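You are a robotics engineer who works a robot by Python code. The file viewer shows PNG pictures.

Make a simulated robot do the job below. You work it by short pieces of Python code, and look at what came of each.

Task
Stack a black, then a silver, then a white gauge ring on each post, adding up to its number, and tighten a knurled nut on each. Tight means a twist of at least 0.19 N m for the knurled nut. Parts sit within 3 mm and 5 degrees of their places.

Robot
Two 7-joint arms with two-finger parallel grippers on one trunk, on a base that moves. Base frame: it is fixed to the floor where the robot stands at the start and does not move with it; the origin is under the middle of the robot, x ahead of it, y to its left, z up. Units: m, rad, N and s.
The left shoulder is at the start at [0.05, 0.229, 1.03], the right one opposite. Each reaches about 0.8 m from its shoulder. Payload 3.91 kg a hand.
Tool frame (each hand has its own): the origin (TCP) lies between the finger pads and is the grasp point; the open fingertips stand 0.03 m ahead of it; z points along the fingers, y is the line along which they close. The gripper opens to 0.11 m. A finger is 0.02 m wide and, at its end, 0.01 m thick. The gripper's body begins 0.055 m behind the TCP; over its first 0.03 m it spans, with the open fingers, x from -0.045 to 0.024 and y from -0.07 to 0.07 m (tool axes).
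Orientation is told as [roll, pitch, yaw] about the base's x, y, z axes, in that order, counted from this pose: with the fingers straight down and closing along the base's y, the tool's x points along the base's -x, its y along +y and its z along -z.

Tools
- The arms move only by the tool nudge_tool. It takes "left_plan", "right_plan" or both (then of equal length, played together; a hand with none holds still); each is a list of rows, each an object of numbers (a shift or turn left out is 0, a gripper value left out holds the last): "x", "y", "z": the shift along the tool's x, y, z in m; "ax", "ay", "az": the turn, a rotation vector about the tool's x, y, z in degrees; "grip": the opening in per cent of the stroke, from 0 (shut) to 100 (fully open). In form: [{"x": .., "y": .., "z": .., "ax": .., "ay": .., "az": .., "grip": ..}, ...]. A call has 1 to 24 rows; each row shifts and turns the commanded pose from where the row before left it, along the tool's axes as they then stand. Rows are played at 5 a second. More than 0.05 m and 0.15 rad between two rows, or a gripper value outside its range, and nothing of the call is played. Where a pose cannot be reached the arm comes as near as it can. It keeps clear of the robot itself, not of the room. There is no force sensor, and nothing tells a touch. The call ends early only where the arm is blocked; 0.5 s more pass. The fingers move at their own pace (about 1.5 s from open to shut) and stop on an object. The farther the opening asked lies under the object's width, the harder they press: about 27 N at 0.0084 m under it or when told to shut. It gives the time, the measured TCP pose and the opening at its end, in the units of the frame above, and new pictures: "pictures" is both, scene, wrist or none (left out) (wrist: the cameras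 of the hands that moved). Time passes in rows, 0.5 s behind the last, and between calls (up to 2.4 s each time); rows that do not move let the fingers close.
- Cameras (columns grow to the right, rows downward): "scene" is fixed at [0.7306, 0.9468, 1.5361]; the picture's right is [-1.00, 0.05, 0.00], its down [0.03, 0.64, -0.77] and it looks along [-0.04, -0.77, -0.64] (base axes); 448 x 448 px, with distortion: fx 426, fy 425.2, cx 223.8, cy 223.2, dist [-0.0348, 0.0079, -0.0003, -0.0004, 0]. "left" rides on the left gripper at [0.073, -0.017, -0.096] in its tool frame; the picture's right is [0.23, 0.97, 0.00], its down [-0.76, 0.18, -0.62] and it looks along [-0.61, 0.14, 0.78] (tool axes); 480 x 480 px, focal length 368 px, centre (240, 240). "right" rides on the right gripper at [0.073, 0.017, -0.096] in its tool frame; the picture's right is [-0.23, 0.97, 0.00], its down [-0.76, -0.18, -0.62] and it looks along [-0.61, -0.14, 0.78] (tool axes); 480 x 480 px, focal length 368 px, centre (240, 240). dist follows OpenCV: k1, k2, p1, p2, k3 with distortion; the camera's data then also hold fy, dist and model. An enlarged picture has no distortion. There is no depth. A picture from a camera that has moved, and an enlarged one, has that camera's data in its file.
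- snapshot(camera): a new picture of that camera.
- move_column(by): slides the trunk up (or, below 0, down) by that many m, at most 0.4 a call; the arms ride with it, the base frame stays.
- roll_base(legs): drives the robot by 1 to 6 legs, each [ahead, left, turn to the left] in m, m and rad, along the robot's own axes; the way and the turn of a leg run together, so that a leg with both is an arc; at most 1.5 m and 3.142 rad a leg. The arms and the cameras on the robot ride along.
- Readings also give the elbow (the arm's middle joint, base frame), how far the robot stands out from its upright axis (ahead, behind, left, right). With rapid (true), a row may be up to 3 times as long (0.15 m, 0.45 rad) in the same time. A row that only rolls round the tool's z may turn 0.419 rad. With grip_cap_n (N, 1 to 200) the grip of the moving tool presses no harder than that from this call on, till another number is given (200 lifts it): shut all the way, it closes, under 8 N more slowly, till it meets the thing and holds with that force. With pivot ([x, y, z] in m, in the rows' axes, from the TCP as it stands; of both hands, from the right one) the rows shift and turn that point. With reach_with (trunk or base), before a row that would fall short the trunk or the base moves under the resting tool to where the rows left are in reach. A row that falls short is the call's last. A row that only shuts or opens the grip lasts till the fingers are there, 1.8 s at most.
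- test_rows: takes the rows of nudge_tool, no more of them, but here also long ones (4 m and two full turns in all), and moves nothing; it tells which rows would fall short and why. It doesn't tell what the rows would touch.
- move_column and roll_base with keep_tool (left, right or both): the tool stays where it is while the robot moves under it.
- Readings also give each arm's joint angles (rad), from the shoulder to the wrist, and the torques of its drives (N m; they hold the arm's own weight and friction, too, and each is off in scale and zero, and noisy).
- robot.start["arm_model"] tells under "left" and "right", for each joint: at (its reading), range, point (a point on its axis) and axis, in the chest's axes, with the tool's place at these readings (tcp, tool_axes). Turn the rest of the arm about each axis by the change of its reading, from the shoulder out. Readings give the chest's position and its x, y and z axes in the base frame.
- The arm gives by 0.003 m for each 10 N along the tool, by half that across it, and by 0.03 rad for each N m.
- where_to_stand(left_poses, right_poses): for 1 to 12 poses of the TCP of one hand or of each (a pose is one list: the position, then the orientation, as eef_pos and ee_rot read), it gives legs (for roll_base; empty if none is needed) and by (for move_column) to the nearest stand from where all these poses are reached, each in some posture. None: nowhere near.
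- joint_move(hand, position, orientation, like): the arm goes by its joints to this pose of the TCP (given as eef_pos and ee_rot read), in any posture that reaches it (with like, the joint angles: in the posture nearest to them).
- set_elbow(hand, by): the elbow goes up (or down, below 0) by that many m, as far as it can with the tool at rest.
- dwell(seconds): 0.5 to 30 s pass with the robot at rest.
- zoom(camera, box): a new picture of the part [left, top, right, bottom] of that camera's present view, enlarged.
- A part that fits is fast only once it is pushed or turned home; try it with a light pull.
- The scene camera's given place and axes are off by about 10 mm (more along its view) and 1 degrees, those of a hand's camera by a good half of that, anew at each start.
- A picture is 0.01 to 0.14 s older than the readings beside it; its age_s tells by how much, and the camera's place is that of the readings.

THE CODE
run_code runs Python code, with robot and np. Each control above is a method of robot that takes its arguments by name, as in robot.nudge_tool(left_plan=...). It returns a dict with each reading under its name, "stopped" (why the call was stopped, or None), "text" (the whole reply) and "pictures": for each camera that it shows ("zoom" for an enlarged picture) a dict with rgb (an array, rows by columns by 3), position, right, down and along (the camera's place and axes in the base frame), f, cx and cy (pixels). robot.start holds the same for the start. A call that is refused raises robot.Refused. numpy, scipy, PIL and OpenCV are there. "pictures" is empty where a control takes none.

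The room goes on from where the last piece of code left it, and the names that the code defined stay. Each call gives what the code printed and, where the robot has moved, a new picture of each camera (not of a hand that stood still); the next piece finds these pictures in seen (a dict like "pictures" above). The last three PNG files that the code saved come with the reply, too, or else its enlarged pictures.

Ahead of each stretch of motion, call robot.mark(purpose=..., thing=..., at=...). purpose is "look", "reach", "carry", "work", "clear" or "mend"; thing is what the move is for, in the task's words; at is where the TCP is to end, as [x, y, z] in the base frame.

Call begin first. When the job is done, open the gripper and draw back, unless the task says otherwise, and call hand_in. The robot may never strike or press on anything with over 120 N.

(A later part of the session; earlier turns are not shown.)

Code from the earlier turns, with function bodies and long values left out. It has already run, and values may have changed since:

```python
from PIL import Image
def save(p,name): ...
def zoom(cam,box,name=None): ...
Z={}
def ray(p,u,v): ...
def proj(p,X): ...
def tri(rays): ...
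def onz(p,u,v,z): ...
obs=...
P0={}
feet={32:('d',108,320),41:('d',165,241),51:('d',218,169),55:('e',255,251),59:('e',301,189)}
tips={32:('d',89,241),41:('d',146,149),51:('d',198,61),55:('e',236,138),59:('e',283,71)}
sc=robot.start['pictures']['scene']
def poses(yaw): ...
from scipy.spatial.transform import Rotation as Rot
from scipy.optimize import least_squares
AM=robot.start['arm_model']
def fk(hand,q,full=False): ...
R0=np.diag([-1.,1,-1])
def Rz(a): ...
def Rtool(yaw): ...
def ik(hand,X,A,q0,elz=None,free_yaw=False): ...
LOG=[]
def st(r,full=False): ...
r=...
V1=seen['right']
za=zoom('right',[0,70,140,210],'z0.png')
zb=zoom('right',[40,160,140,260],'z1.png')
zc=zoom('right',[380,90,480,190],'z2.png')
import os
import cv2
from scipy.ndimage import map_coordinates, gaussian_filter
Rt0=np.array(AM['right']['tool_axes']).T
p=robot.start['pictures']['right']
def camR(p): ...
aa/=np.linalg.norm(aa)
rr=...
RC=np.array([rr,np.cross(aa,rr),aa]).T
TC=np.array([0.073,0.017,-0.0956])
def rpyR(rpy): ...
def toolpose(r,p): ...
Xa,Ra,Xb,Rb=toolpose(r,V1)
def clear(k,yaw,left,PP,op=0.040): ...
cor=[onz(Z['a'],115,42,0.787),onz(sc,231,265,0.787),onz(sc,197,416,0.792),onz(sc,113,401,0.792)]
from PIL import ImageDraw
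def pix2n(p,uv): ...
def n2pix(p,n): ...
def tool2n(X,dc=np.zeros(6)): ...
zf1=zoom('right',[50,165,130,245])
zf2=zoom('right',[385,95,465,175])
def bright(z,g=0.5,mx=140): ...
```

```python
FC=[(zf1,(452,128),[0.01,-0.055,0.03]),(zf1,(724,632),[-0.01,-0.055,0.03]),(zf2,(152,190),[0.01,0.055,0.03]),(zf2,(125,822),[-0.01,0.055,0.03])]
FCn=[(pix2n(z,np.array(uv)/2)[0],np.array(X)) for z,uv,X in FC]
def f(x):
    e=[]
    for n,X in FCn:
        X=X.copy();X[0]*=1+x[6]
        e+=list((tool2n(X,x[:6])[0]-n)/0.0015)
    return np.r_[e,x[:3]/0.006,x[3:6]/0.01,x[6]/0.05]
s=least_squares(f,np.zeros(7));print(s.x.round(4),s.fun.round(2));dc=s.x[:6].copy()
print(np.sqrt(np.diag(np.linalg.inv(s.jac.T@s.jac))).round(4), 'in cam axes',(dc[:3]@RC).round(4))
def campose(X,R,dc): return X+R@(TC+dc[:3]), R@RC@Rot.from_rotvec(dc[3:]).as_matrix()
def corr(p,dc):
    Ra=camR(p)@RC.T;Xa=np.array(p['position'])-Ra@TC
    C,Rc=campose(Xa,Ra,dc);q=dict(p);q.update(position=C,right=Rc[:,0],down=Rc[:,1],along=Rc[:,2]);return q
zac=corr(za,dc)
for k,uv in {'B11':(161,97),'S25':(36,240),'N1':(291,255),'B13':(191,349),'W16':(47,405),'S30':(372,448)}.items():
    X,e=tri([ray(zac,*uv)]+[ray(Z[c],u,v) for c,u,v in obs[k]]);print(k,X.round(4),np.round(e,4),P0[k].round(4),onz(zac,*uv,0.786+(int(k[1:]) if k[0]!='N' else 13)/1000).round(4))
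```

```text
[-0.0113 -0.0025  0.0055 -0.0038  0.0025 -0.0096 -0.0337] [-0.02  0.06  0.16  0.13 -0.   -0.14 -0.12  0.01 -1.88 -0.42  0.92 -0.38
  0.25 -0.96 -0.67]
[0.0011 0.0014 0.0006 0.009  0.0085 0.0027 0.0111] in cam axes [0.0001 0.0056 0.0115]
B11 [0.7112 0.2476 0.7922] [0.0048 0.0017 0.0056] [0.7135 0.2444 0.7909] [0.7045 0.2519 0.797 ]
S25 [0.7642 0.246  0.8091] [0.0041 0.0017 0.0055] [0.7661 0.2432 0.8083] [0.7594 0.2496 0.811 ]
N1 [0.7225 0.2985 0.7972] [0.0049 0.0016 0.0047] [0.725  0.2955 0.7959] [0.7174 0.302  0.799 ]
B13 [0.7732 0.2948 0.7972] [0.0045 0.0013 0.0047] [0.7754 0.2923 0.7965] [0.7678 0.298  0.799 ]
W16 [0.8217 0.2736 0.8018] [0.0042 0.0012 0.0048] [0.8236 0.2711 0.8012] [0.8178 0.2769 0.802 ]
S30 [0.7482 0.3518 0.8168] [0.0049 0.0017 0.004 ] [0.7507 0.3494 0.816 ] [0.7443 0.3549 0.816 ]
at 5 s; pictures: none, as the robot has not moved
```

```python
CMD={'X':np.array([0.5358,0.3408,1.0635]),'yaw':1.042,'R':Rtool(1.042),'w':0.11}
def rows_from(poses,X0=None,R0_=None):
    """poses: list of (X,R,width or None) in base frame -> rows"""
    X=CMD['X'].copy() if X0 is None else X0;R=CMD['R'].copy() if R0_ is None else R0_;rows=[]
    for Xn,Rn,w in poses:
        d=R.T@(np.asarray(Xn)-X);a=np.degrees(Rot.from_matrix(R.T@Rn).as_rotvec())
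        row={k:float(v) for k,v in zip(['x','y','z','ax','ay','az'],[*d,*a])}
        if w is not None: row['grip']=float(np.clip(w/0.11*100,0,100))
        rows.append(row);X=np.asarray(Xn,float);R=Rn
    return rows
def bez(P,n=400):
    P=[np.asarray(p,float) for p in P];t=np.linspace(0,1,n)[:,None];Q=[p[None]*np.ones_like(t) for p in P]
    while len(Q)>1: Q=[a*(1-t)+b*t for a,b in zip(Q[:-1],Q[1:])]
    return Q[0]
def rounded(W,rad=0.04):
    """polyline with rounded corners, densely sampled"""
    W=[np.asarray(w,float) for w in W];out=[W[0][None]];prev=W[0]
    rads=rad if hasattr(rad,'__len__') else [rad]*(len(W)-2)
    for i in range(1,len(W)-1):
        a=W[i-1]-W[i];b=W[i+1]-W[i];la=np.linalg.norm(a);lb=np.linalg.norm(b);rd=rads[i-1]
        ra=min(rd,np.linalg.norm(prev-W[i]));rb=min(rd,lb*(0.5 if i<len(W)-2 else 1))
        p0=W[i]+a/la*ra;p1=W[i]+b/lb*rb
        out+=[bez([prev,p0],60),bez([p0,W[i],p1],60)];prev=p1
    out.append(bez([prev,W[-1]],60));return np.vstack(out)
def timed(path,yaw0,yaw1,vmax=0.046,acc=0.016,wmax=0.135,yspan=(0,1),v0=0,v1=0):
    s=np.r_[0,np.cumsum(np.linalg.norm(np.diff(path,axis=0),axis=1))];L=s[-1]
    span=max(yspan[1]-yspan[0],1e-6)*L
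    if abs(yaw1-yaw0)>1e-6: vmax=min(vmax,wmax*span/abs(yaw1-yaw0))
    ss=np.linspace(0,L,600);v=np.minimum(vmax,np.minimum(np.sqrt(v0**2+2*acc*ss+1e-7),np.sqrt(v1**2+2*acc*(L-ss)+1e-7)))
    tt=np.r_[0,np.cumsum(np.diff(ss)*2/(v[1:]+v[:-1]))];n=max(1,int(np.ceil(tt[-1])))
    si=np.interp(np.arange(1,n+1)/n*tt[-1],tt,ss)
    X=np.array([np.interp(si,s,path[:,k]) for k in range(3)]).T
    y=yaw0+(yaw1-yaw0)*np.clip((si/L-yspan[0])/max(yspan[1]-yspan[0],1e-6),0,1)
    return X,y
def mk(X,y,w=None):
    ws=w if hasattr(w,'__len__') else [w]*len(X)
    return [(x,Rtool(a),ww) for x,a,ww in zip(X,y,ws)]
VIEWS=[]
def play(poses,yaw=None,pictures='wrist',quiet=False,**kw):
    global r
    rows=rows_from(poses)
    assert len(rows)<=24,len(rows)
    r=robot.nudge_tool(right_plan=rows,**({'pictures':pictures} if pictures else {}),**kw)
    CMD['X']=np.asarray(poses[-1][0],float).copy();CMD['R']=poses[-1][1].copy()
    if yaw is not None: CMD['yaw']=float(yaw)
    for p_ in poses:
        if p_[2] is not None: CMD['w']=p_[2]
    LOG.append((CMD['X'].copy(),CMD['R'].copy(),{k:v for k,v in r.items() if k!='pictures'}))
    if not quiet or r['stopped']:
        st(r);msg=f"  cmd {CMD['X'].round(4)} eef-cmd mm {((np.array(r['right_eef_pos'])-CMD['X'])*1000).round(1)}"
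        if 'right' in r['pictures']:
            Xa,Ra,Xb,Rb=toolpose(r,r['pictures']['right'])
            msg+=f" cam-cmd {((Xa-CMD['X'])*1000).round(1)} rot mrad {(Rot.from_matrix(Ra@CMD['R'].T).as_rotvec()*1000).round(1)}"
        print(msg)
    if r['stopped']: print(r['text'])
    return r
b11=np.array([0.7045,0.2519])
X,y=timed(rounded([CMD['X'],[*b11,0.97],[*b11,0.90]],0.06),CMD['yaw'],np.radians(33))
X2,y2=timed(bez([X[-1],[*b11,0.818]]),y[-1],y[-1])
print(len(X),len(X2))
t=robot.test_rows(right_plan=rows_from(mk(X,y,0.04)+mk(X2,y2)));print(t['text'])
```

```text
9 5
every row is in reach
at 5 s; pictures: scene
```

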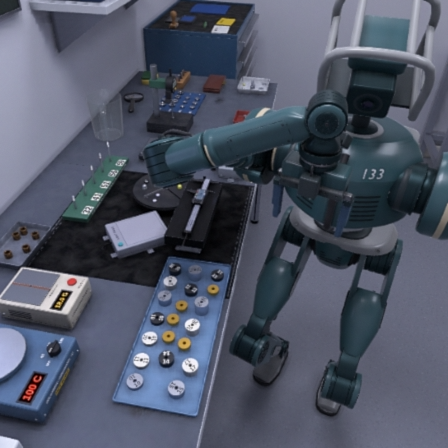

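```python
ZF=0.786;HN=0.012
def hgt(k): return HN if k[0]=='N' else int(k[1:])/1000
RAD={'ring':0.015,'nut':0.012,'hole':0.0036,'nhole':0.0033}
MAP={k:np.array([P0[k][0]-0.007,P0[k][1]+0.006,ZF+hgt(k)]) for k in P0}
ONTRAY=list(P0)
def w2n(C,Rc,X):
    d=(np.atleast_2d(X)-C)@Rc;return d[:,:2]/d[:,2:]
F0=367.7
def zoom_n(nc,half):
    """zoom about normalised point nc with half size (px of the full picture)"""
    c=nc*F0+240;half=int(np.ceil(max(half,40)));l=int(np.clip(round(c[0])-half,0,480-2*half));t=int(np.clip(round(c[1])-half,0,480-2*half))
    return robot.zoom(camera='right',box=[l,t,l+2*half,t+2*half])['pictures']['zoom']
def circ(X,R,n=120,Rm=np.eye(3)):
    a=np.arange(n)*2*np.pi/n;return np.asarray(X)+(np.c_[np.cos(a),np.sin(a),0*a]*R)@Rm.T
def normals(uv):
    t=np.roll(uv,-1,0)-np.roll(uv,1,0);t/=np.linalg.norm(t,axis=1)[:,None];nn=np.c_[t[:,1],-t[:,0]]
    if ((uv-uv.mean(0))*nn).sum()<0: nn=-nn
    return nn
def grads(z,sig=1.2):
    im=np.sqrt(z['rgb'].astype(float)+8)*16
    return gaussian_filter(im,(sig,sig,0),order=(0,1,0)),gaussian_filter(im,(sig,sig,0),order=(1,0,0))
def samp(G,uv,nn):
    # pixel centres lie at +0.5
    sh=uv.shape[:-1];u=uv[...,0].ravel()-0.5;v=uv[...,1].ravel()-0.5;nn=np.broadcast_to(nn,uv.shape).reshape(-1,2);o=0
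    for c in range(3):
        o=o+(map_coordinates(G[0][...,c],[v,u],order=1,cval=0)*nn[:,0]+map_coordinates(G[1][...,c],[v,u],order=1,cval=0)*nn[:,1])**2
    return np.sqrt(o).reshape(sh)
def edge_search(G,uv,nn,rng,thr=2.0):
    s=np.arange(-rng,rng+.01,0.25);g=samp(G,uv[:,None]+s[None,:,None]*nn[:,None],nn[:,None]);i=g.argmax(1)
    ok=(i>0)&(i<len(s)-1)&(g.max(1)>thr)&(uv>4).all(1)&(uv<476).all(1);i=np.clip(i,1,len(s)-2);j=np.arange(len(i))
    a,b,c=g[j,i-1],g[j,i],g[j,i+1];off=s[i]+0.25*0.5*(a-c)/np.minimum(a-2*b+c,-1e-9)
    return uv+off[:,None]*nn,ok
def occluded(n,w,dc):
    """normalised points hidden by fingers / gripper body (opening w)"""
    n=np.atleast_2d(n);px=n*F0+240;bad=px[:,1]>(338-px[:,0]*70/480-4)
    for sy in(-1,1):
        pts=[[x,sy*(w/2+t),z] for x in(-0.0105,0.0105) for t,z in[(-0.0005,0.0305),(0.0105,0.0305),(0.014,0.015),(0.022,-0.03),(-0.0005,-0.05)]]
        hull=cv2.convexHull((tool2n(np.array(pts),dc)*F0+240).astype(np.float32))
        bad|=np.array([cv2.pointPolygonTest(hull,(float(u),float(v)),False)>=0 for u,v in px])
    return bad|(px<2).any(1)|(px>478).any(1)
def fit_circle(C,Rc,X,R,Rh,w,search_mm=6,Rm=np.eye(3),z=None,hole=True,extra=None):
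    X=np.array(X,float);n=w2n(C,Rc,circ(X,R,Rm=Rm));nc=w2n(C,Rc,X)[0];dist=(X-C)@Rc[:,2]
    if z is None: z=zoom_n(nc,np.abs(n-nc).max()*F0+search_mm/1000/dist*F0+4)
    G=grads(z);G2=grads(z,2.5);uv=n2pix(z,n);uh=n2pix(z,w2n(C,Rc,circ(X,Rh,40,Rm)));nn=normals(uv);nh=normals(uh);c0=n2pix(z,nc)
    vis=~occluded(n,w,dc)
    if extra is not None: vis&=~extra(circ(X,R,Rm=Rm))
    S=search_mm/1000/dist*z['f'];g=np.arange(-S,S+.1,max(2,S/22));sh=np.array(np.meshgrid(g,g)).reshape(2,-1).T;best=(-1,)
    for sc_ in ((0.96,0.98,1,1.02,1.04) if search_mm>2 else (0.99,1,1.01)):
        u=c0+(uv[vis][::2]-c0)*sc_;s_=np.sqrt(np.minimum(samp(G2,u[None]+sh[:,None],nn[vis][::2][None]),8)).mean(1)
        if hole: s_=s_+0.6*np.sqrt(np.minimum(samp(G2,(c0+(uh-c0)*sc_)[None]+sh[:,None],nh[None]),8)).mean(1)
        if s_.max()>best[0]: best=(s_.max(),sh[s_.argmax()],sc_)
    tgt=c0+best[1];nn_=pix2n(z,tgt)[0];X=C+(Rc@np.r_[nn_,1])*dist/best[2]
    def res(X,pts):
        d=np.c_[pts,np.ones(len(pts))]@Rc.T;t=((X-C)@Rm[:,2])/(d@Rm[:,2]);return np.linalg.norm(C+d*t[:,None]-X,axis=1)-R
    for rng in (7,3.5,2.5):
        n=w2n(C,Rc,circ(X,R,Rm=Rm));uv=n2pix(z,n);e,ok=edge_search(G,uv,normals(uv),rng);ok&=~occluded(n,w,dc)
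        if extra is not None: ok&=~extra(circ(X,R,Rm=Rm))
        pts=pix2n(z,e[ok]);px=dist/z['f']
        if ok.sum()<15: return None
        X=least_squares(lambda x:res(x,pts)/px,X,loss='cauchy',f_scale=0.7,x_scale=0.001).x
    rs=res(X,pts)/px;inl=np.abs(rs)<1.3
    return dict(X=X,pts=pts[inl],rms=rs[inl].std()*px*1000,n=int(inl.sum()),z=z,uv=n2pix(z,pts[inl]),fit=n2pix(z,w2n(C,Rc,circ(X,R,Rm=Rm))),c=n2pix(z,w2n(C,Rc,X))[0])
def sheet(fits,name,sz=240,cols=5):
    rows=(len(fits)+cols-1)//cols;S=Image.new('RGB',(sz*min(cols,len(fits)),sz*rows))
    for i,(k,f_) in enumerate(fits):
        im=Image.fromarray(f_['z']['rgb'].astype(np.uint8)).resize((sz,sz),Image.LANCZOS);d=ImageDraw.Draw(im)
        for u,v in f_['uv']*sz/480: d.ellipse([u-.8,v-.8,u+.8,v+.8],fill=(255,0,0))
        u,v=f_['c']*sz/480;d.line([u-4,v,u+4,v],fill=(0,255,0));d.line([u,v-4,u,v+4],fill=(0,255,0));d.text((3,3),k,fill=(255,255,0))
        S.paste(im,(i%cols*sz,i//cols*sz))
    S.save(name)
def new_view(r,p):
    Xa,Ra,Xb,Rb=toolpose(r,p)
    v=dict(X=(Xa+Xb)/2,R=Ra,Xa=Xa,Xb=Xb,Rb=Rb,cmd=CMD['X'].copy(),cmdR=CMD['R'].copy(),w=r['right_gripper_width'],obs=[],dp=np.zeros(6),q=r['right_joint angles'],rgb=p['rgb'],chest=r['chest position']);VIEWS.append(v);return v
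def vpose(v,dp=None):
    dp=v['dp'] if dp is None else dp
    return v['X']+dp[:3],Rot.from_rotvec(dp[3:]).as_matrix()@v['R']
def vcam(v): return campose(*vpose(v),dc)
def tray_obs(v,search_mm=6,names=None,minvis=0.7,name='z0.png',maxn=20):
    C,Rc=vcam(v);fits=[]
    cand=sorted(names or ONTRAY,key=lambda k:np.linalg.norm(MAP[k]-C))
    for k in cand:
        R=RAD['nut' if k[0]=='N' else 'ring']
        if (MAP[k]-C)@Rc[:,2]<0.05: continue
        n=w2n(C,Rc,circ(MAP[k],R))
        if (~occluded(n,v['w'],dc)).mean()<minvis: continue
        f_=fit_circle(C,Rc,MAP[k],R,RAD['nhole' if k[0]=='N' else 'hole'],v['w'],search_mm)
        if f_ is None: continue
        fits.append((k,f_))
        if f_['n']>45: v['obs'].append((k,'top',f_['pts']))
        if name: print(k,f_['n'],round(f_['rms'],3),f_['X'].round(4),((f_['X']-MAP[k])*1000).round(1))
        if len(fits)>=maxn: break
    if fits and name: sheet(fits,name)
    return fits
v=new_view(r,V1);fits=tray_obs(v,7)
```

```text
B11 90 0.059 [0.6966 0.2539 0.8114] [-10.    3.5  14.4]
N1 120 0.029 [0.7039 0.3018 0.821 ] [-14.1   0.3  23. ]
B13 70 0.089 [0.7611 0.2984 0.8088] [-7.3  0.1  9.8]
W20 120 0.048 [0.7533 0.4043 0.8205] [-10.   -5.2  14.5]
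W16 87 0.055 [0.8046 0.2779 0.8169] [-12.    0.8  14.9]
N5 92 0.055 [0.7642 0.4412 0.8206] [-14.6  -9.4  22.6]
W17 120 0.042 [0.7569 0.4956 0.8173] [-9.3 -8.7 14.3]
N4 120 0.074 [0.7779 0.4162 0.8393] [-33.6 -15.3  41.3]
B14 106 0.085 [0.8041 0.476  0.8131] [-9.1 -6.7 13.1]
W10 120 0.06 [0.8392 0.4266 0.8106] [-11.5  -5.4  14.6]
W11 119 0.061 [0.8505 0.4773 0.8115] [-11.2  -7.5  14.5]
at 5 s; pictures: z0.png
```

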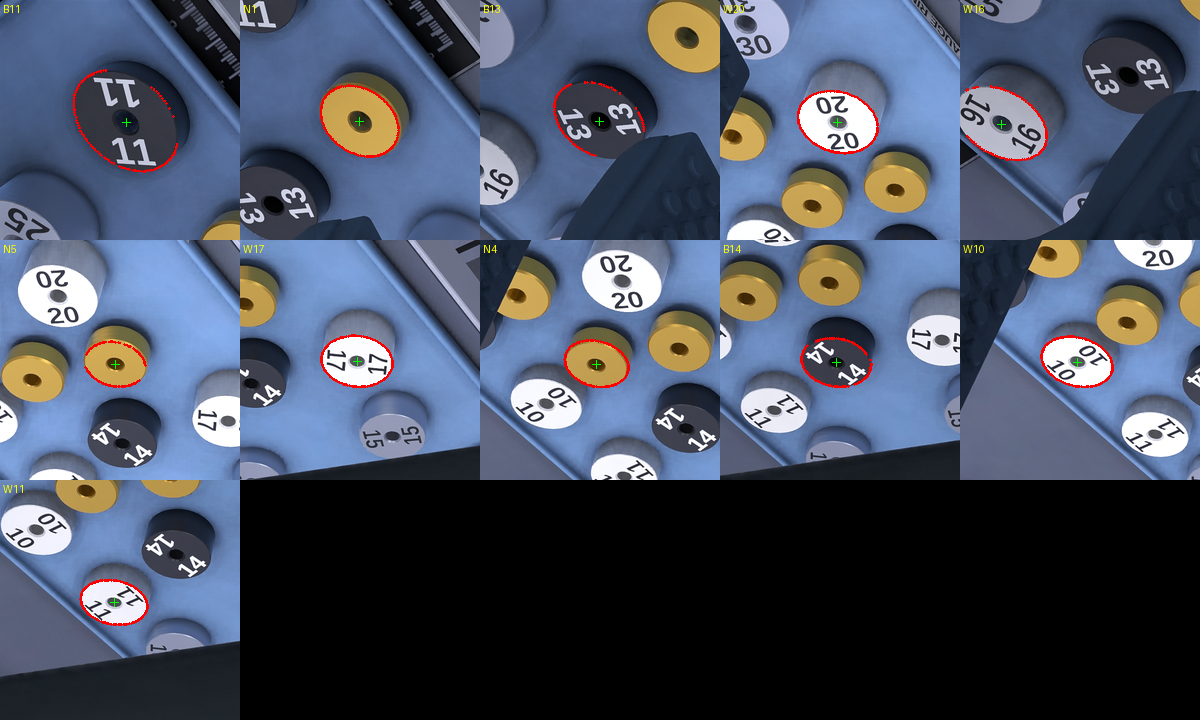

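```python
v['obs']=[o for o in v['obs'] if o[0][0]!='N']
RAD['ring']=0.0156;RAD['nut']=0.0129
C,Rc=vcam(v)
for k,f_ in fits:
    d=f_['X']-C;MAP[k]=C+d*(ZF+hgt(k)-C[2])/d[2]
off=np.mean([MAP[k]-np.r_[P0[k][:2],MAP[k][2]] for k,_ in fits],0)
A_=np.array([[*P0[k][:2],1] for k,_ in fits]);co=np.linalg.lstsq(A_,np.array([MAP[k][:2] for k,_ in fits]),rcond=None)[0]
for k in MAP:
    if k not in dict(fits): MAP[k][:2]=np.r_[P0[k][:2],1]@co
b11=MAP['B11'][:2].copy();print(b11)
robot.mark(purpose='reach',thing='black gauge ring 11',at=[float(b11[0]),float(b11[1]),0.82])
X,y=timed(rounded([CMD['X'],[*b11,0.97],[*b11,0.895]],0.06),CMD['yaw'],np.radians(33))
r=play(mk(X,y,0.041),y[-1])
v=new_view(r,r['pictures']['right']);fits=tray_obs(v,7)
```

```text
[0.70516305 0.25217867]
t 7.0 stopped None pos [0.7055, 0.2511, 0.896] rot [-0.001, 0.001, 0.579] w 0.0409
  q [1.735, 1.089, -1.51, 2.419, -1.363, 1.649, -1.342] tq [8.6, -1.65, 4.5, -0.75, 0.15, 0.02, -0.04] elb [0.9072, 0.0308, 1.0584] base [0.3766, 0.0999, 1.042] chest [0.3748, 0.1011, 1.031]
  cmd [0.7052 0.2522 0.895 ] eef-cmd mm [ 0.3 -1.1  1. ] cam-cmd [ 1.4 -2.   0.1] rot mrad [-0.5  0.6  2.5]
B11 104 0.025 [0.6987 0.2543 0.8054] [-6.4  2.1  8.4]
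B13 84 0.047 [0.7644 0.3019 0.8043] [-4.4  3.4  5.3]
W16 120 0.032 [0.8113 0.279  0.8108] [-7.1  1.8  8.8]
at 7 s; pictures: scene, right, z0.png
```

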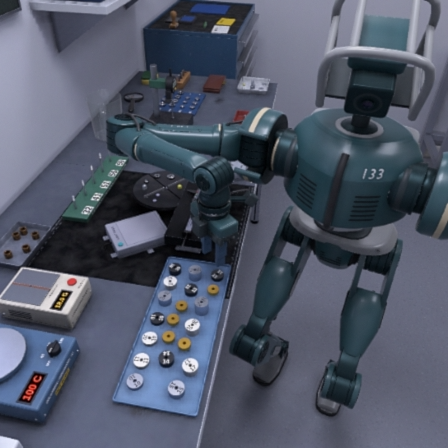

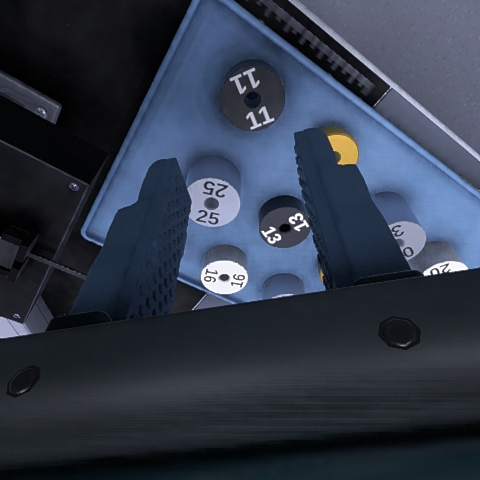

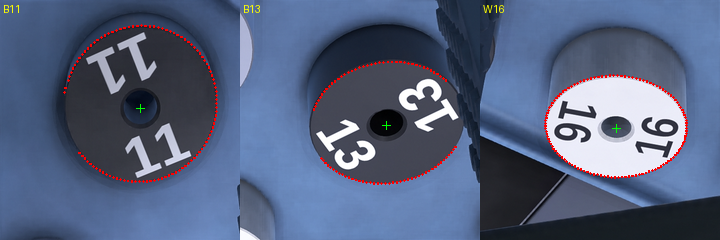

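```python
RAD['ring']=0.015;RAD['nut']=0.0123;ZF=0.8013
C,Rc=vcam(VIEWS[0])
for k in MAP:
    d=MAP[k]-C;MAP[k]=C+d*(ZF+hgt(k)-C[2])/d[2]
v['obs']=[];fits=tray_obs(v,5,minvis=0.55)
zf3=zoom('right',[135,150,215,230]);zf4=zoom('right',[270,115,350,195])
Image.fromarray(np.hstack([bright(zf3,0.6,170),bright(zf4,0.6,170)])).resize((1920,960),Image.BICUBIC).save('z1.png')
for z,sy in [(zf3,-1),(zf4,1)]:
    print(2*n2pix(z,tool2n([[0.0097,sy*0.02045,0.03],[-0.0097,sy*0.02045,0.03],[0.0097,sy*0.03045,0.03]],dc)).round(1))
zr=zoom('right',[170,0,410,240],'z2.png')
```

```text
B11 102 0.025 [0.6967 0.2533 0.8124] [ 0.7 -0.7  0.1]
S25 90 0.024 [0.7506 0.2514 0.8235] [ 3.2 -0.7 -2.8]
B13 84 0.046 [0.7598 0.2991 0.8113] [ 3.   0.8 -3. ]
W16 120 0.032 [0.805  0.2771 0.8175] [ 0.7 -0.9  0.2]
[[505.6  82.2]
 [699.8 624.6]
 [186.6 149. ]]
[[264.8 213.2]
 [347.6 803.2]
 [621.4 138.6]]
at 7 s; pictures: z0.png, z1.png, z2.png
```

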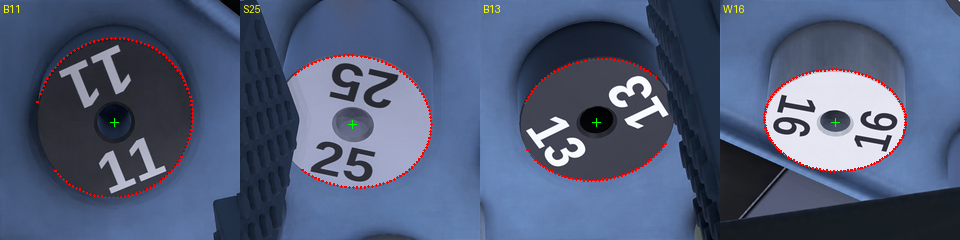

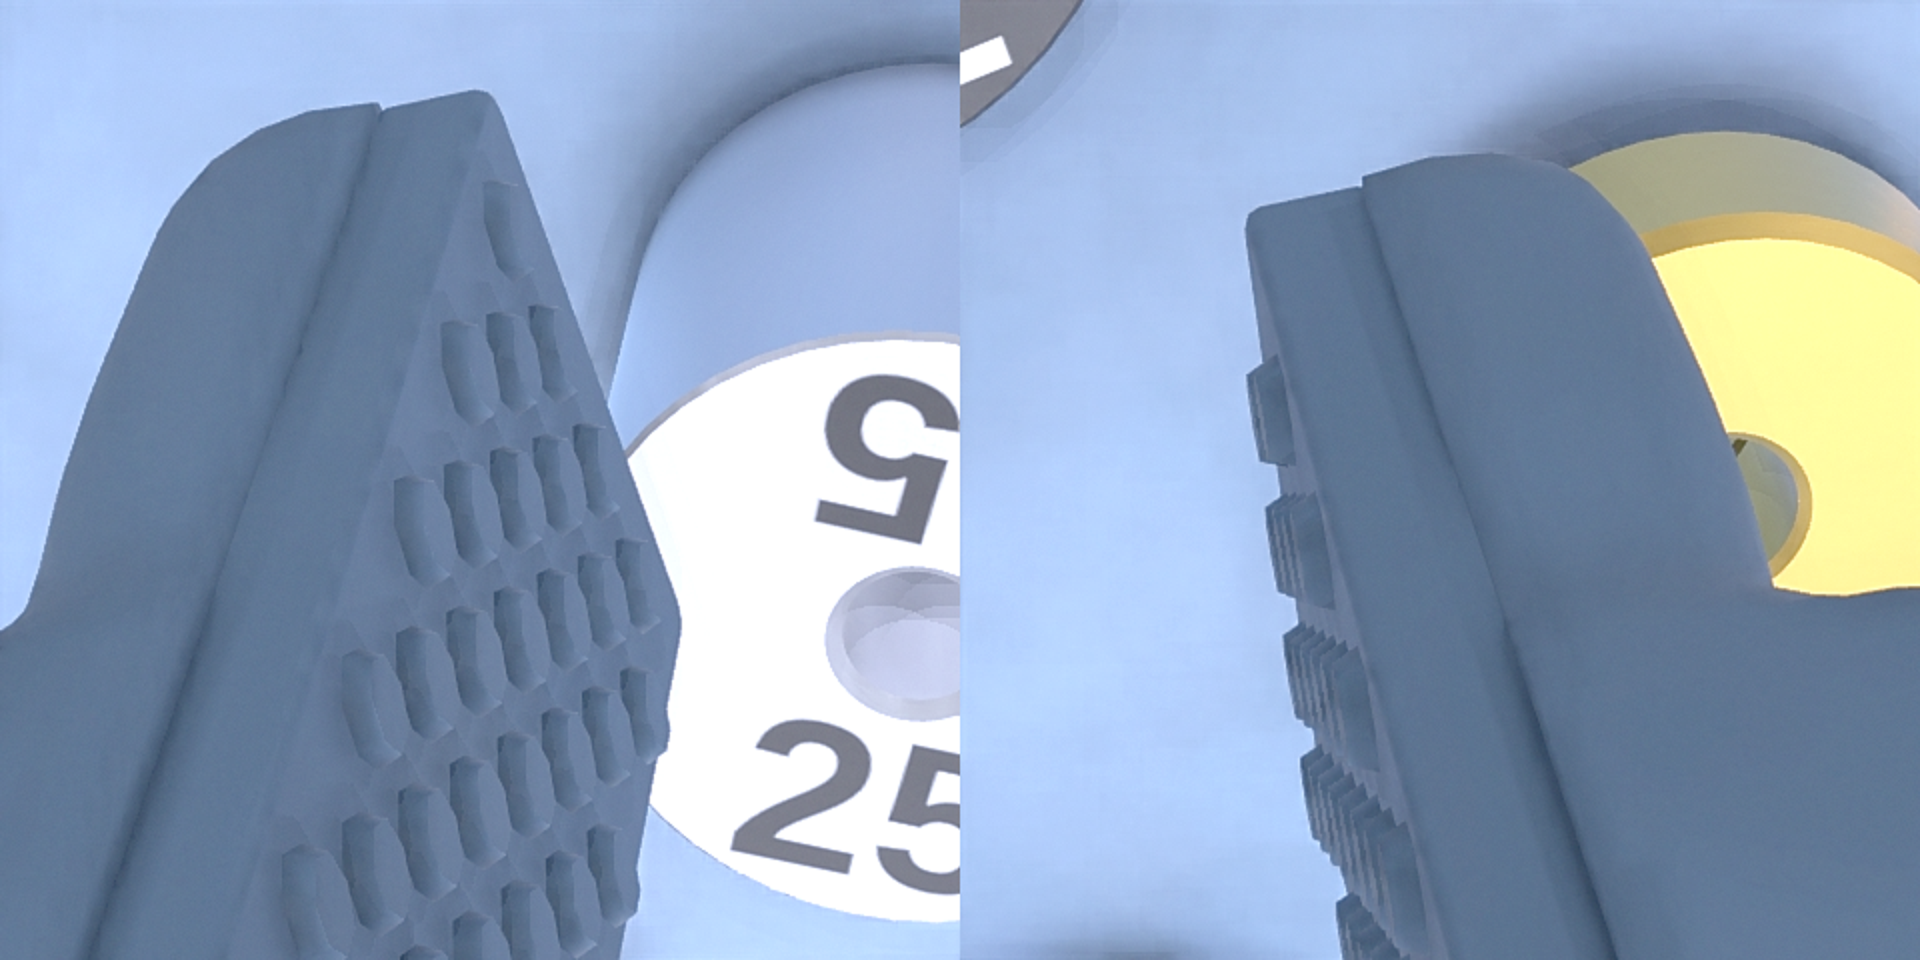

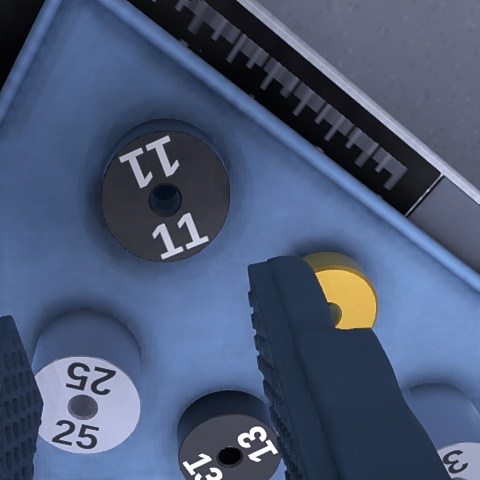

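```python
def circ3d(C,Rc,pts,X,R,Rm=np.eye(3)):
    def res(X):
        d=np.c_[pts,np.ones(len(pts))]@Rc.T;t=((X-C)@Rm[:,2])/(d@Rm[:,2]);return (np.linalg.norm(C+d*t[:,None]-X,axis=1)-R)*1e4
    return least_squares(res,X,x_scale=0.001).x
def summarise(v):
    C,Rc=vcam(v);v['pt']=[]
    for k,kind,pts in v['obs']:
        X=circ3d(C,Rc,pts,MAP[k],RAD['nut' if k[0]=='N' else 'ring']);d=(X-C)@Rc
        v['pt'].append((k,d[:2]/d[2],d[2]))
FCO=[(n,np.sign(X[0]),np.sign(X[1]),0.1102) for n,X in FCn]
for z,uv,sx,sy in [(zf3,(489,86),1,-1),(zf3,(684,612),-1,-1),(zf4,(284,210),1,1)]: FCO.append((pix2n(z,np.array(uv)/2)[0],sx,sy,0.0409))
EXTRA={}   # free 3D points (board features), name -> xyz
def BA(verbose=True):
    global dc,ZF,HN,PADP
    for v in VIEWS:
        if 'pt' not in v or len(v['pt'])!=len(v['obs']): summarise(v)
    names=sorted({k for v in VIEWS for k,_,_ in v['pt']});nv=len(VIEWS)
    x0=np.r_[dc,0,0.0007,ZF,HN,np.concatenate([MAP[k][:2] for k in names]),np.concatenate([v['dp'] for v in VIEWS])]
    o=10+2*len(names)
    def f(x,det=False):
        e=[x[:3]/0.007,x[3:6]/0.01,[x[6]/0.05,(x[7]-0.0007)/0.0005,(x[9]-0.012)/0.003]]
        for n,sx,sy,w in FCO: e.append((tool2n([sx*0.01*(1+x[6]),sy*(w/2+x[7]),0.03],x[:6])[0]-n)/0.0012)
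        for i,v in enumerate(VIEWS):
            dp=x[o+6*i:o+6*i+6];e+=[dp[:3]/0.00045,dp[3:]/0.0007];C,Rc=campose(*vpose(v,dp),x[:6])
            for k,n,dep in v['pt']:
                j=names.index(k);d=(np.r_[x[10+2*j:12+2*j],x[8]+(x[9] if k[0]=='N' else hgt(k))]-C)@Rc
                ee=np.r_[(d[:2]/d[2]-n)*d[2]/0.0001,(d[2]/dep-0.995)/(0.04 if k[0]=='N' else 0.008)];e.append(ee)
                if det and np.abs(ee).max()>2.5: print('  big',i,k,ee.round(1))
        return np.concatenate(e)
    s=least_squares(f,x0,x_scale=0.001,loss='soft_l1',f_scale=2);x=s.x;f(x,verbose)
    dc=x[:6].copy();ZF=x[8];HN=x[9];PADP=x[6:8]
    for j,k in enumerate(names): MAP[k]=np.r_[x[10+2*j:12+2*j],ZF+hgt(k)]
    for i,v in enumerate(VIEWS): v['dp']=x[o+6*i:o+6*i+6].copy()
    sd=np.sqrt(np.diag(np.linalg.inv(s.jac.T@s.jac)))
    if verbose: print('cost',round(s.cost,1),'n',len(s.fun),'dc',(dc*1000).round(1),'sd',(sd[:6]*1000).round(1),'pad',x[6:8].round(4),'ZF',round(ZF,4),round(sd[8],4),'HN',round(HN,4),'last dp',(VIEWS[-1]['dp']*1000).round(1))
    return names
names=BA()
A_=np.array([[*P0[k][:2],1] for k in names]);co=np.linalg.lstsq(A_,np.array([MAP[k][:2] for k in names]),rcond=None)[0]
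for k in MAP:
    if k not in names: MAP[k]=np.r_[np.r_[P0[k][:2],1]@co,ZF+hgt(k)]
print({k:MAP[k].round(4) for k in MAP})
def wpic(v,z):
    C,Rc=vcam(v);q=dict(z);q.update(position=C,right=Rc[:,0],down=Rc[:,1],along=Rc[:,2]);return q
zq=wpic(v,zr)
for uv in [(130,5),(300,135),(470,265),(50,10),(3,110)]: print(uv,onz(zq,*uv,ZF+0.005).round(4))
print(vpose(v)[0], CMD['X'])
zoom('right',[70,170,170,270],'z0.png');zoom('scene',[190,370,215,420],'z1.png');zoom('scene',[100,360,175,435],'z2.png');
```

```text
cost 9.6 n 71 dc [-10.2  -1.9   3.4  -4.3   0.6 -10.7] sd [0.4 0.3 0.5 3.  2.2 1.4] pad [-0.0228  0.0009] ZF 0.8036 0.0008 HN 0.012 last dp [-0.  -0.   0.  -0.1 -0.1  0.1]
{'B16': array([0.7954, 0.2327, 0.8196]), 'S25': array([0.7478, 0.2505, 0.8286]), 'B11': array([0.6957, 0.2529, 0.8146]), 'W16': array([0.8042, 0.2767, 0.8196]), 'B13': array([0.7568, 0.2973, 0.8166]), 'N1': array([0.7074, 0.3007, 0.8156]), 'S20': array([0.8136, 0.3242, 0.8236]), 'S30': array([0.7329, 0.3521, 0.8336]), 'N2': array([0.7765, 0.346 , 0.8156]), 'B10': array([0.8274, 0.3749, 0.8136]), 'N3': array([0.7932, 0.3816, 0.8156]), 'W20': array([0.7525, 0.403 , 0.8236]), 'W10': array([0.8384, 0.4253, 0.8136]), 'N4': array([0.8001, 0.4245, 0.8156]), 'N5': array([0.768 , 0.4429, 0.8156]), 'B14': array([0.8019, 0.4737, 0.8176]), 'W11': array([0.8497, 0.4759, 0.8146]), 'W17': array([0.7559, 0.4939, 0.8206]), 'S10': array([0.8572, 0.5179, 0.8136]), 'S15': array([0.7799, 0.5375, 0.8186])}
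(130, 5) [0.6635 0.2323 0.8086]
(300, 135) [0.6733 0.2769 0.8086]
(470, 265) [0.6854 0.3315 0.8086]
(50, 10) [0.6701 0.2171 0.8086]
(3, 110) [0.692  0.2126 0.8086]
[0.70602645 0.25060739 0.89558593] [0.70516305 0.25217867 0.895     ]
at 7 s; pictures: z0.png, z1.png, z2.png
```

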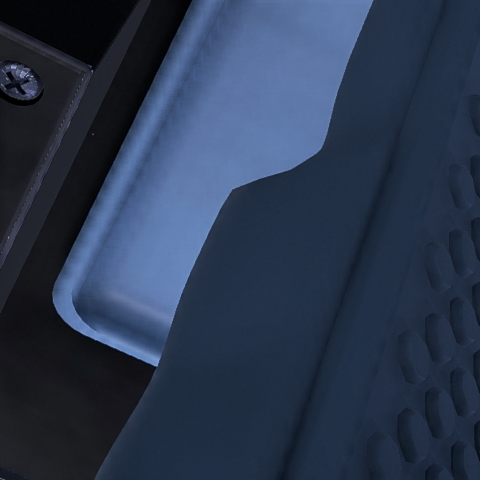

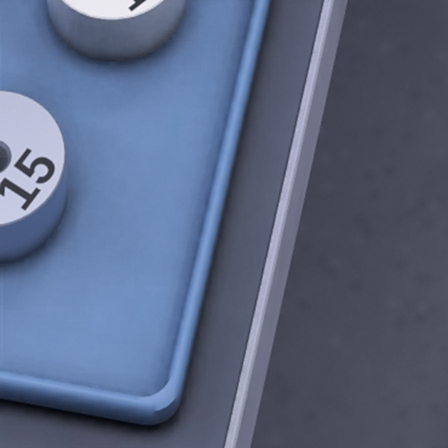

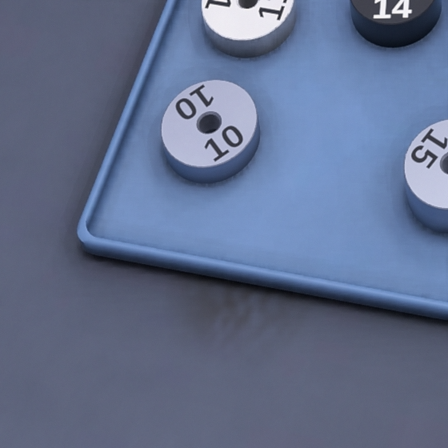

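```python
TH=np.radians(-12.5);EU=np.array([np.cos(TH),np.sin(TH)]);EV=np.array([-np.sin(TH),np.cos(TH)])
for k in MAP: print(k,round(MAP[k][:2]@EU,4),round(MAP[k][:2]@EV,4),end=' | ')
RIM=[np.array([0.6733,0.2769])@EU,None,np.array([0.692,0.2126])@EV];print(RIM)
OFF=vpose(v)[0]-CMD['X']
g=np.r_[MAP['B11'][:2],ZF+0.0332]-OFF
robot.mark(purpose='reach',thing='black gauge ring 11',at=[float(a) for a in g+OFF])
X,y=timed(rounded([CMD['X'],g+[0,0,0.03],g],0.015),CMD['yaw'],np.radians(22),acc=0.008,yspan=(0,0.65))
ps=mk(X,y,0.0375);ps+=[(ps[-1][0],ps[-1][1],None),(ps[-1][0],ps[-1][1],0.019)]
print(len(ps))
r=play(ps,y[-1])
v=new_view(r,r['pictures']['right']);fits=tray_obs(v,4,minvis=0.55)
```

```text
B16 0.7262 0.3994 | S25 0.6758 0.4065 | B11 0.6245 0.3975 | W16 0.7253 0.4442 | B13 0.6745 0.4541 | N1 0.6255 0.4467 | S20 0.7242 0.4926 | S30 0.6393 0.5024 | N2 0.6832 0.5058 | B10 0.7266 0.5451 | N3 0.6918 0.5443 | W20 0.6475 0.5563 | W10 0.7265 0.5967 | N4 0.6892 0.5876 | N5 0.6539 0.5986 | B14 0.6804 0.6361 | W11 0.7266 0.6485 | W17 0.631 0.6458 | S10 0.7248 0.6912 | S15 0.6451 0.6935 | [np.float64(0.5974079724943905), None, np.float64(0.357336743958865)]
8
t 9.0 stopped None pos [0.6942, 0.2563, 0.8382] rot [0.009, 0.001, 0.383] w 0.0287
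  q [1.595, 1.056, -1.606, 2.447, -1.578, 1.545, -1.094] tq [7.26, -0.14, 2.32, 0.7, 0.54, 0.62, -0.01] elb [0.9101, 0.0412, 1.0296] base [0.3766, 0.1, 1.042] chest [0.3745, 0.1012, 1.031]
  cmd [0.6949 0.2545 0.8362] eef-cmd mm [-0.7  1.8  2. ] cam-cmd [-0.2  2.5  1.7] rot mrad [ 8.4  1.9 -0.9]
B11 79 0.032 [0.6946 0.257  0.8132] [-1.1  4.1 -1.4]
at 9 s; pictures: scene, right, z0.png
```

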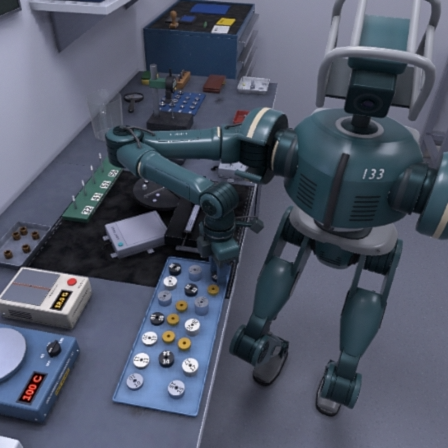

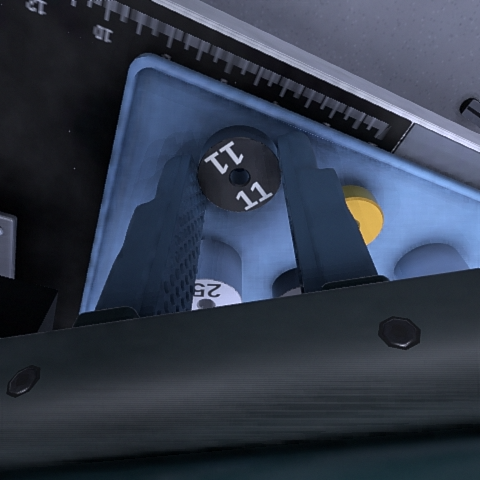

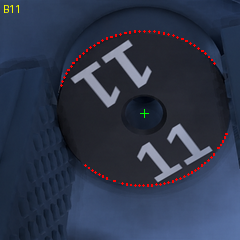

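```python
v['obs']=[]
zg=zoom('right',[250,90,350,190]);zh=zoom('right',[160,105,260,205])
Image.fromarray(np.hstack([bright(zh,0.6,150),bright(zg,0.6,150)])).resize((1600,800),Image.BICUBIC).save('z0.png')
zs=zoom('scene',[185,230,260,305]);Image.fromarray(bright(zs,0.7,200)).resize((896,896),Image.BICUBIC).save('z1.png')
Xt,Rt=vpose(v);print('ring top in tool',((fits[0][1]['X']-Xt)@Rt*1000).round(2),'tip z',Xt[2]-0.03)
for sx in(1,-1):
  for yy in (0.01435,0.02435):
    P_=Xt+Rt@[sx*0.01,yy,0.03];print(sx,yy,P_.round(4),'u-rim',round((P_[:2]@EU-RIM[0])*1000,1))
zq=wpic(v,r['pictures']['right'])
zi=zoom('right',[115,40,195,120],'z2.png')
```

```text
ring top in tool [-0.31  0.08 24.85] tip z 0.8080790057710583
1 0.01435 [0.6797 0.2664 0.8082] u-rim 8.6
1 0.02435 [0.676  0.2757 0.8083] u-rim 2.9
-1 0.01435 [0.6983 0.2739 0.8082] u-rim 25.0
-1 0.02435 [0.6946 0.2832 0.8083] u-rim 19.4
at 9 s; pictures: z0.png, z1.png, z2.png
```

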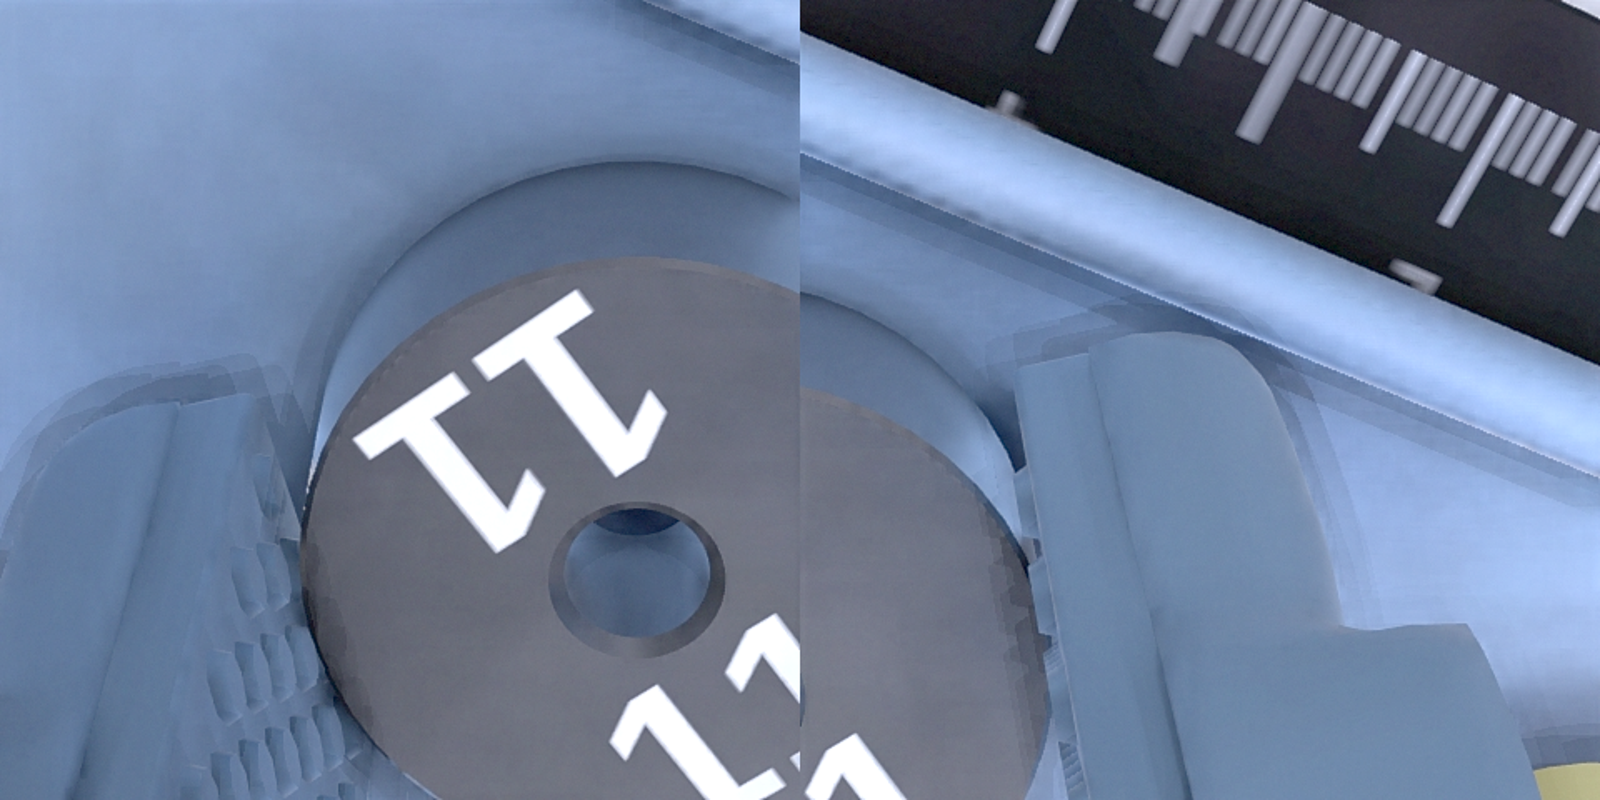

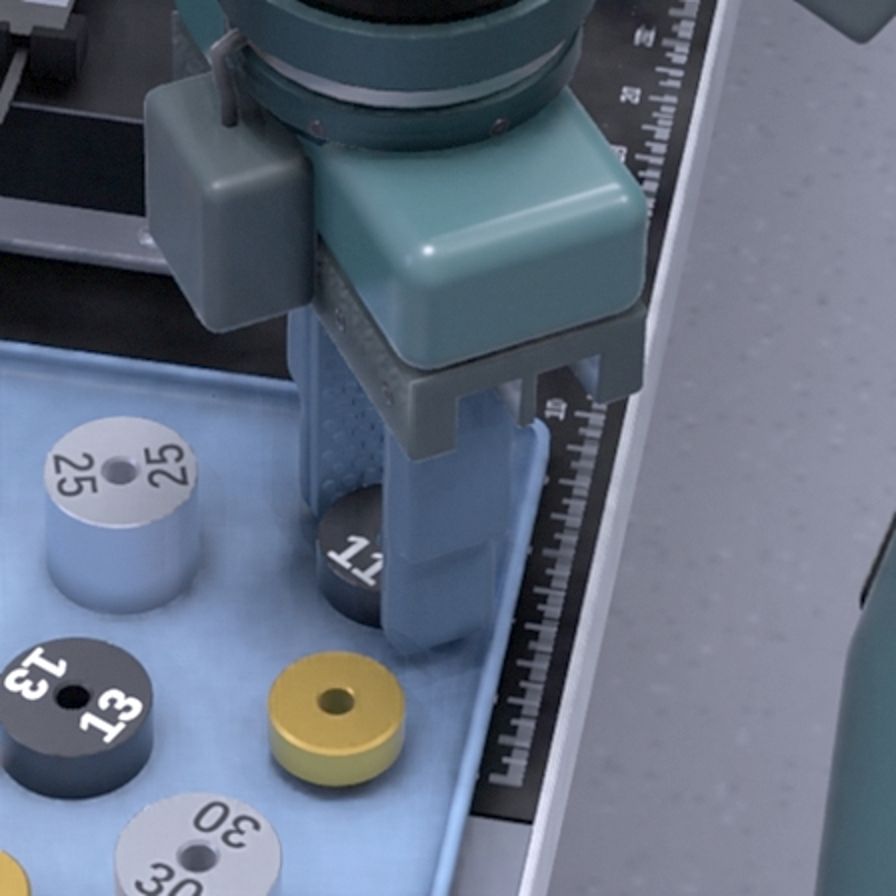

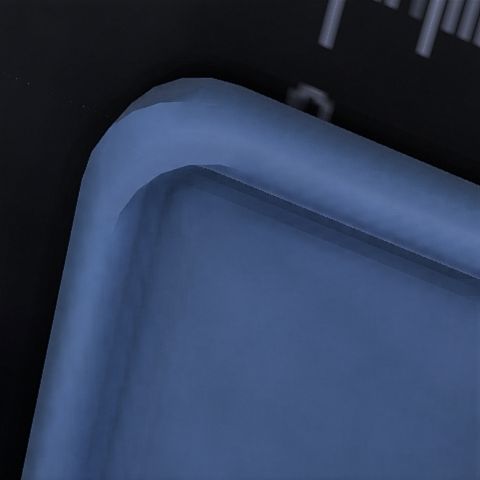

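```python
known=[k for k in names]
sp=Z['a'];Rs=camR(sp);Cs=np.array(sp['position'])
def f(x):
    R_=Rot.from_rotvec(x[3:]).as_matrix()@Rs;e=[x[:3]/0.011,x[3:]/0.015]
    for k in known:
        c,u,v_=obs[k][0];e.append((w2n(Cs+x[:3],R_,MAP[k])[0]-pix2n(Z[c],[u,v_])[0])/0.0006)
    return np.concatenate(e)
s=least_squares(f,np.zeros(6),x_scale=0.01);print(s.x.round(4),s.cost);SC=(Cs+s.x[:3],Rot.from_rotvec(s.x[3:]).as_matrix()@Rs)
def spic(z):
    q=dict(z);q.update(position=SC[0],right=SC[1][:,0],down=SC[1][:,1],along=SC[1][:,2]);return q
for k in MAP:
    c,u,v_=obs[k][0];X_=onz(spic(Z[c]),u,v_,MAP[k][2])
    if k not in known: print(k,((X_-MAP[k])*1000).round(1),end=' ');MAP[k]=X_
print()
A=onz(spic(Z['d']),176,402,0.801);o,d=ray(spic(Z['d']),176,381);print('board corner',A,(o+d*((A[:2]-o[:2])@d[:2])/(d[:2]@d[:2])))
ZB=0.814;POST={}
for k in feet:
    c,u,v_=feet[k];F=onz(spic(Z[c]),u,v_,ZB)
    c,u,v_=tips[k];o,d=ray(spic(Z[c]),u,v_);t=((F[:2]-o[:2])@d[:2])/(d[:2]@d[:2]);Tp=o+t*d
    POST[k]=F[:2];print(k,F.round(4),Tp.round(4),round(Tp[2]-ZB,4))
YP=np.radians(-57)
hov=np.r_[POST[32],0.965]
path=rounded([CMD['X'],CMD['X']+[0,0,0.10],hov],0.07)
X,y=timed(path,CMD['yaw'],YP,yspan=(0.08,1))
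X2,y2=timed(bez([X[-1],[*POST[32],0.85]]),y[-1],y[-1])
print(len(X),len(X2));print(robot.test_rows(right_plan=rows_from(mk(X,y)+mk(X2,y2)))['text'])
```

```text
[-0.0058 -0.0023  0.0022 -0.0092  0.0184  0.0037] 1.5857536272710087
B16 [ 0.2 -0.5  0. ] N1 [-0.1 -1.7  0. ] S20 [-0.  -0.6  0. ] S30 [ 0.  -1.2  0. ] N2 [-0.1 -2.7  0. ] B10 [-0.1 -0.7  0. ] N3 [ 0.1 -2.5  0. ] N4 [ 0.  -1.8  0. ] N5 [-0.  -1.9  0. ] S10 [0.3 1.1 0. ] S15 [0.1 0.7 0. ] 
board corner [1.04215426 0.03758284 0.801     ] [1.04013705 0.03688198 0.81274512]
32 [ 1.0803 -0.0079  0.814 ] [ 1.0798 -0.0081  0.8593] 0.0453
41 [ 1.0668 -0.0709  0.814 ] [ 1.0658 -0.0712  0.8673] 0.0533
51 [ 1.053 -0.133  0.814] [ 1.0518 -0.1334  0.8774] 0.0634
55 [ 1.0392 -0.1953  0.814 ] [ 1.038  -0.1956  0.8816] 0.0676
59 [ 1.0252 -0.2575  0.814 ] [ 1.0239 -0.2578  0.8858] 0.0718
15 6
every row is in reach
at 9 s; pictures: scene
```

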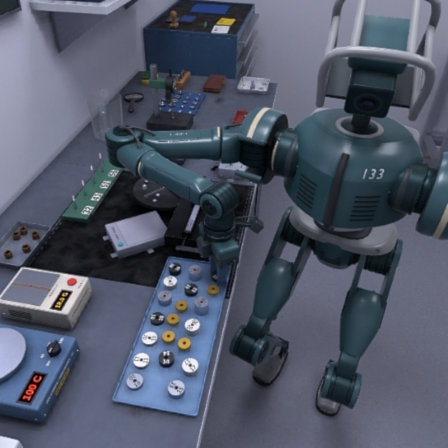

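```python
ONTRAY.remove('B11');VIEWS.pop()
robot.mark(purpose='carry',thing='black gauge ring 11',at=[float(POST[32][0]),float(POST[32][1]),0.85])
hov=np.r_[POST[32],0.955]
path=rounded([CMD['X'],CMD['X']+[0,0,0.115],hov],0.08)
X,y=timed(path,CMD['yaw'],YP,yspan=(0.08,1))
r=play(mk(X,y),y[-1])
v=new_view(r,r['pictures']['right'])
```

```text
t 12.5 stopped None pos [1.0807, -0.0105, 0.9553] rot [0.001, 0.0, -0.995] w 0.0287
  q [1.375, 1.777, -1.049, 1.374, -1.597, 1.902, -1.503] tq [3.11, 1.87, 6.04, 0.24, 0.21, 0.03, -0.03] elb [0.8399, -0.1647, 1.0497] base [0.3766, 0.0999, 1.042] chest [0.3757, 0.1011, 1.0289]
  cmd [ 1.0803 -0.0079  0.955 ] eef-cmd mm [ 0.4 -2.6  0.3] cam-cmd [ 0.9 -2.9  0.2] rot mrad [-2.6 -2.  -1.4]
at 12 s; pictures: scene, right
```

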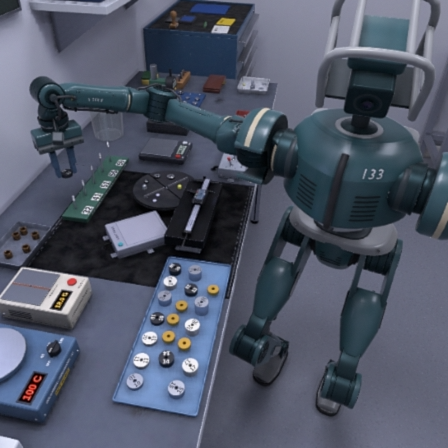

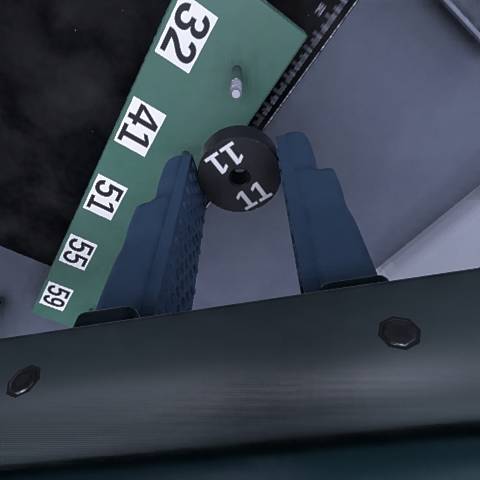

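```python
zp=zoom('right',[196,42,276,122]);Image.fromarray(zp['rgb'].astype(np.uint8)).resize((960,960),Image.BICUBIC).save('z0.png')
zl=zoom('right',[20,0,340,320]);Image.fromarray(zl['rgb'].astype(np.uint8)).resize((960,960),Image.BICUBIC).save('z1.png')
zq=zoom('right',[190,118,290,218]);Image.fromarray(bright(zq,0.6,200)).resize((960,960),Image.BICUBIC).save('z2.png')
C,Rc=vcam(v)
print(2*n2pix(zp,w2n(C,Rc,[[*POST[32],ZB],[*POST[32],ZB+0.0455]])))
```

```text
[[541.06194147 412.58886167]
 [537.83461587 717.72614338]]
at 12 s; pictures: z0.png, z1.png, z2.png
```

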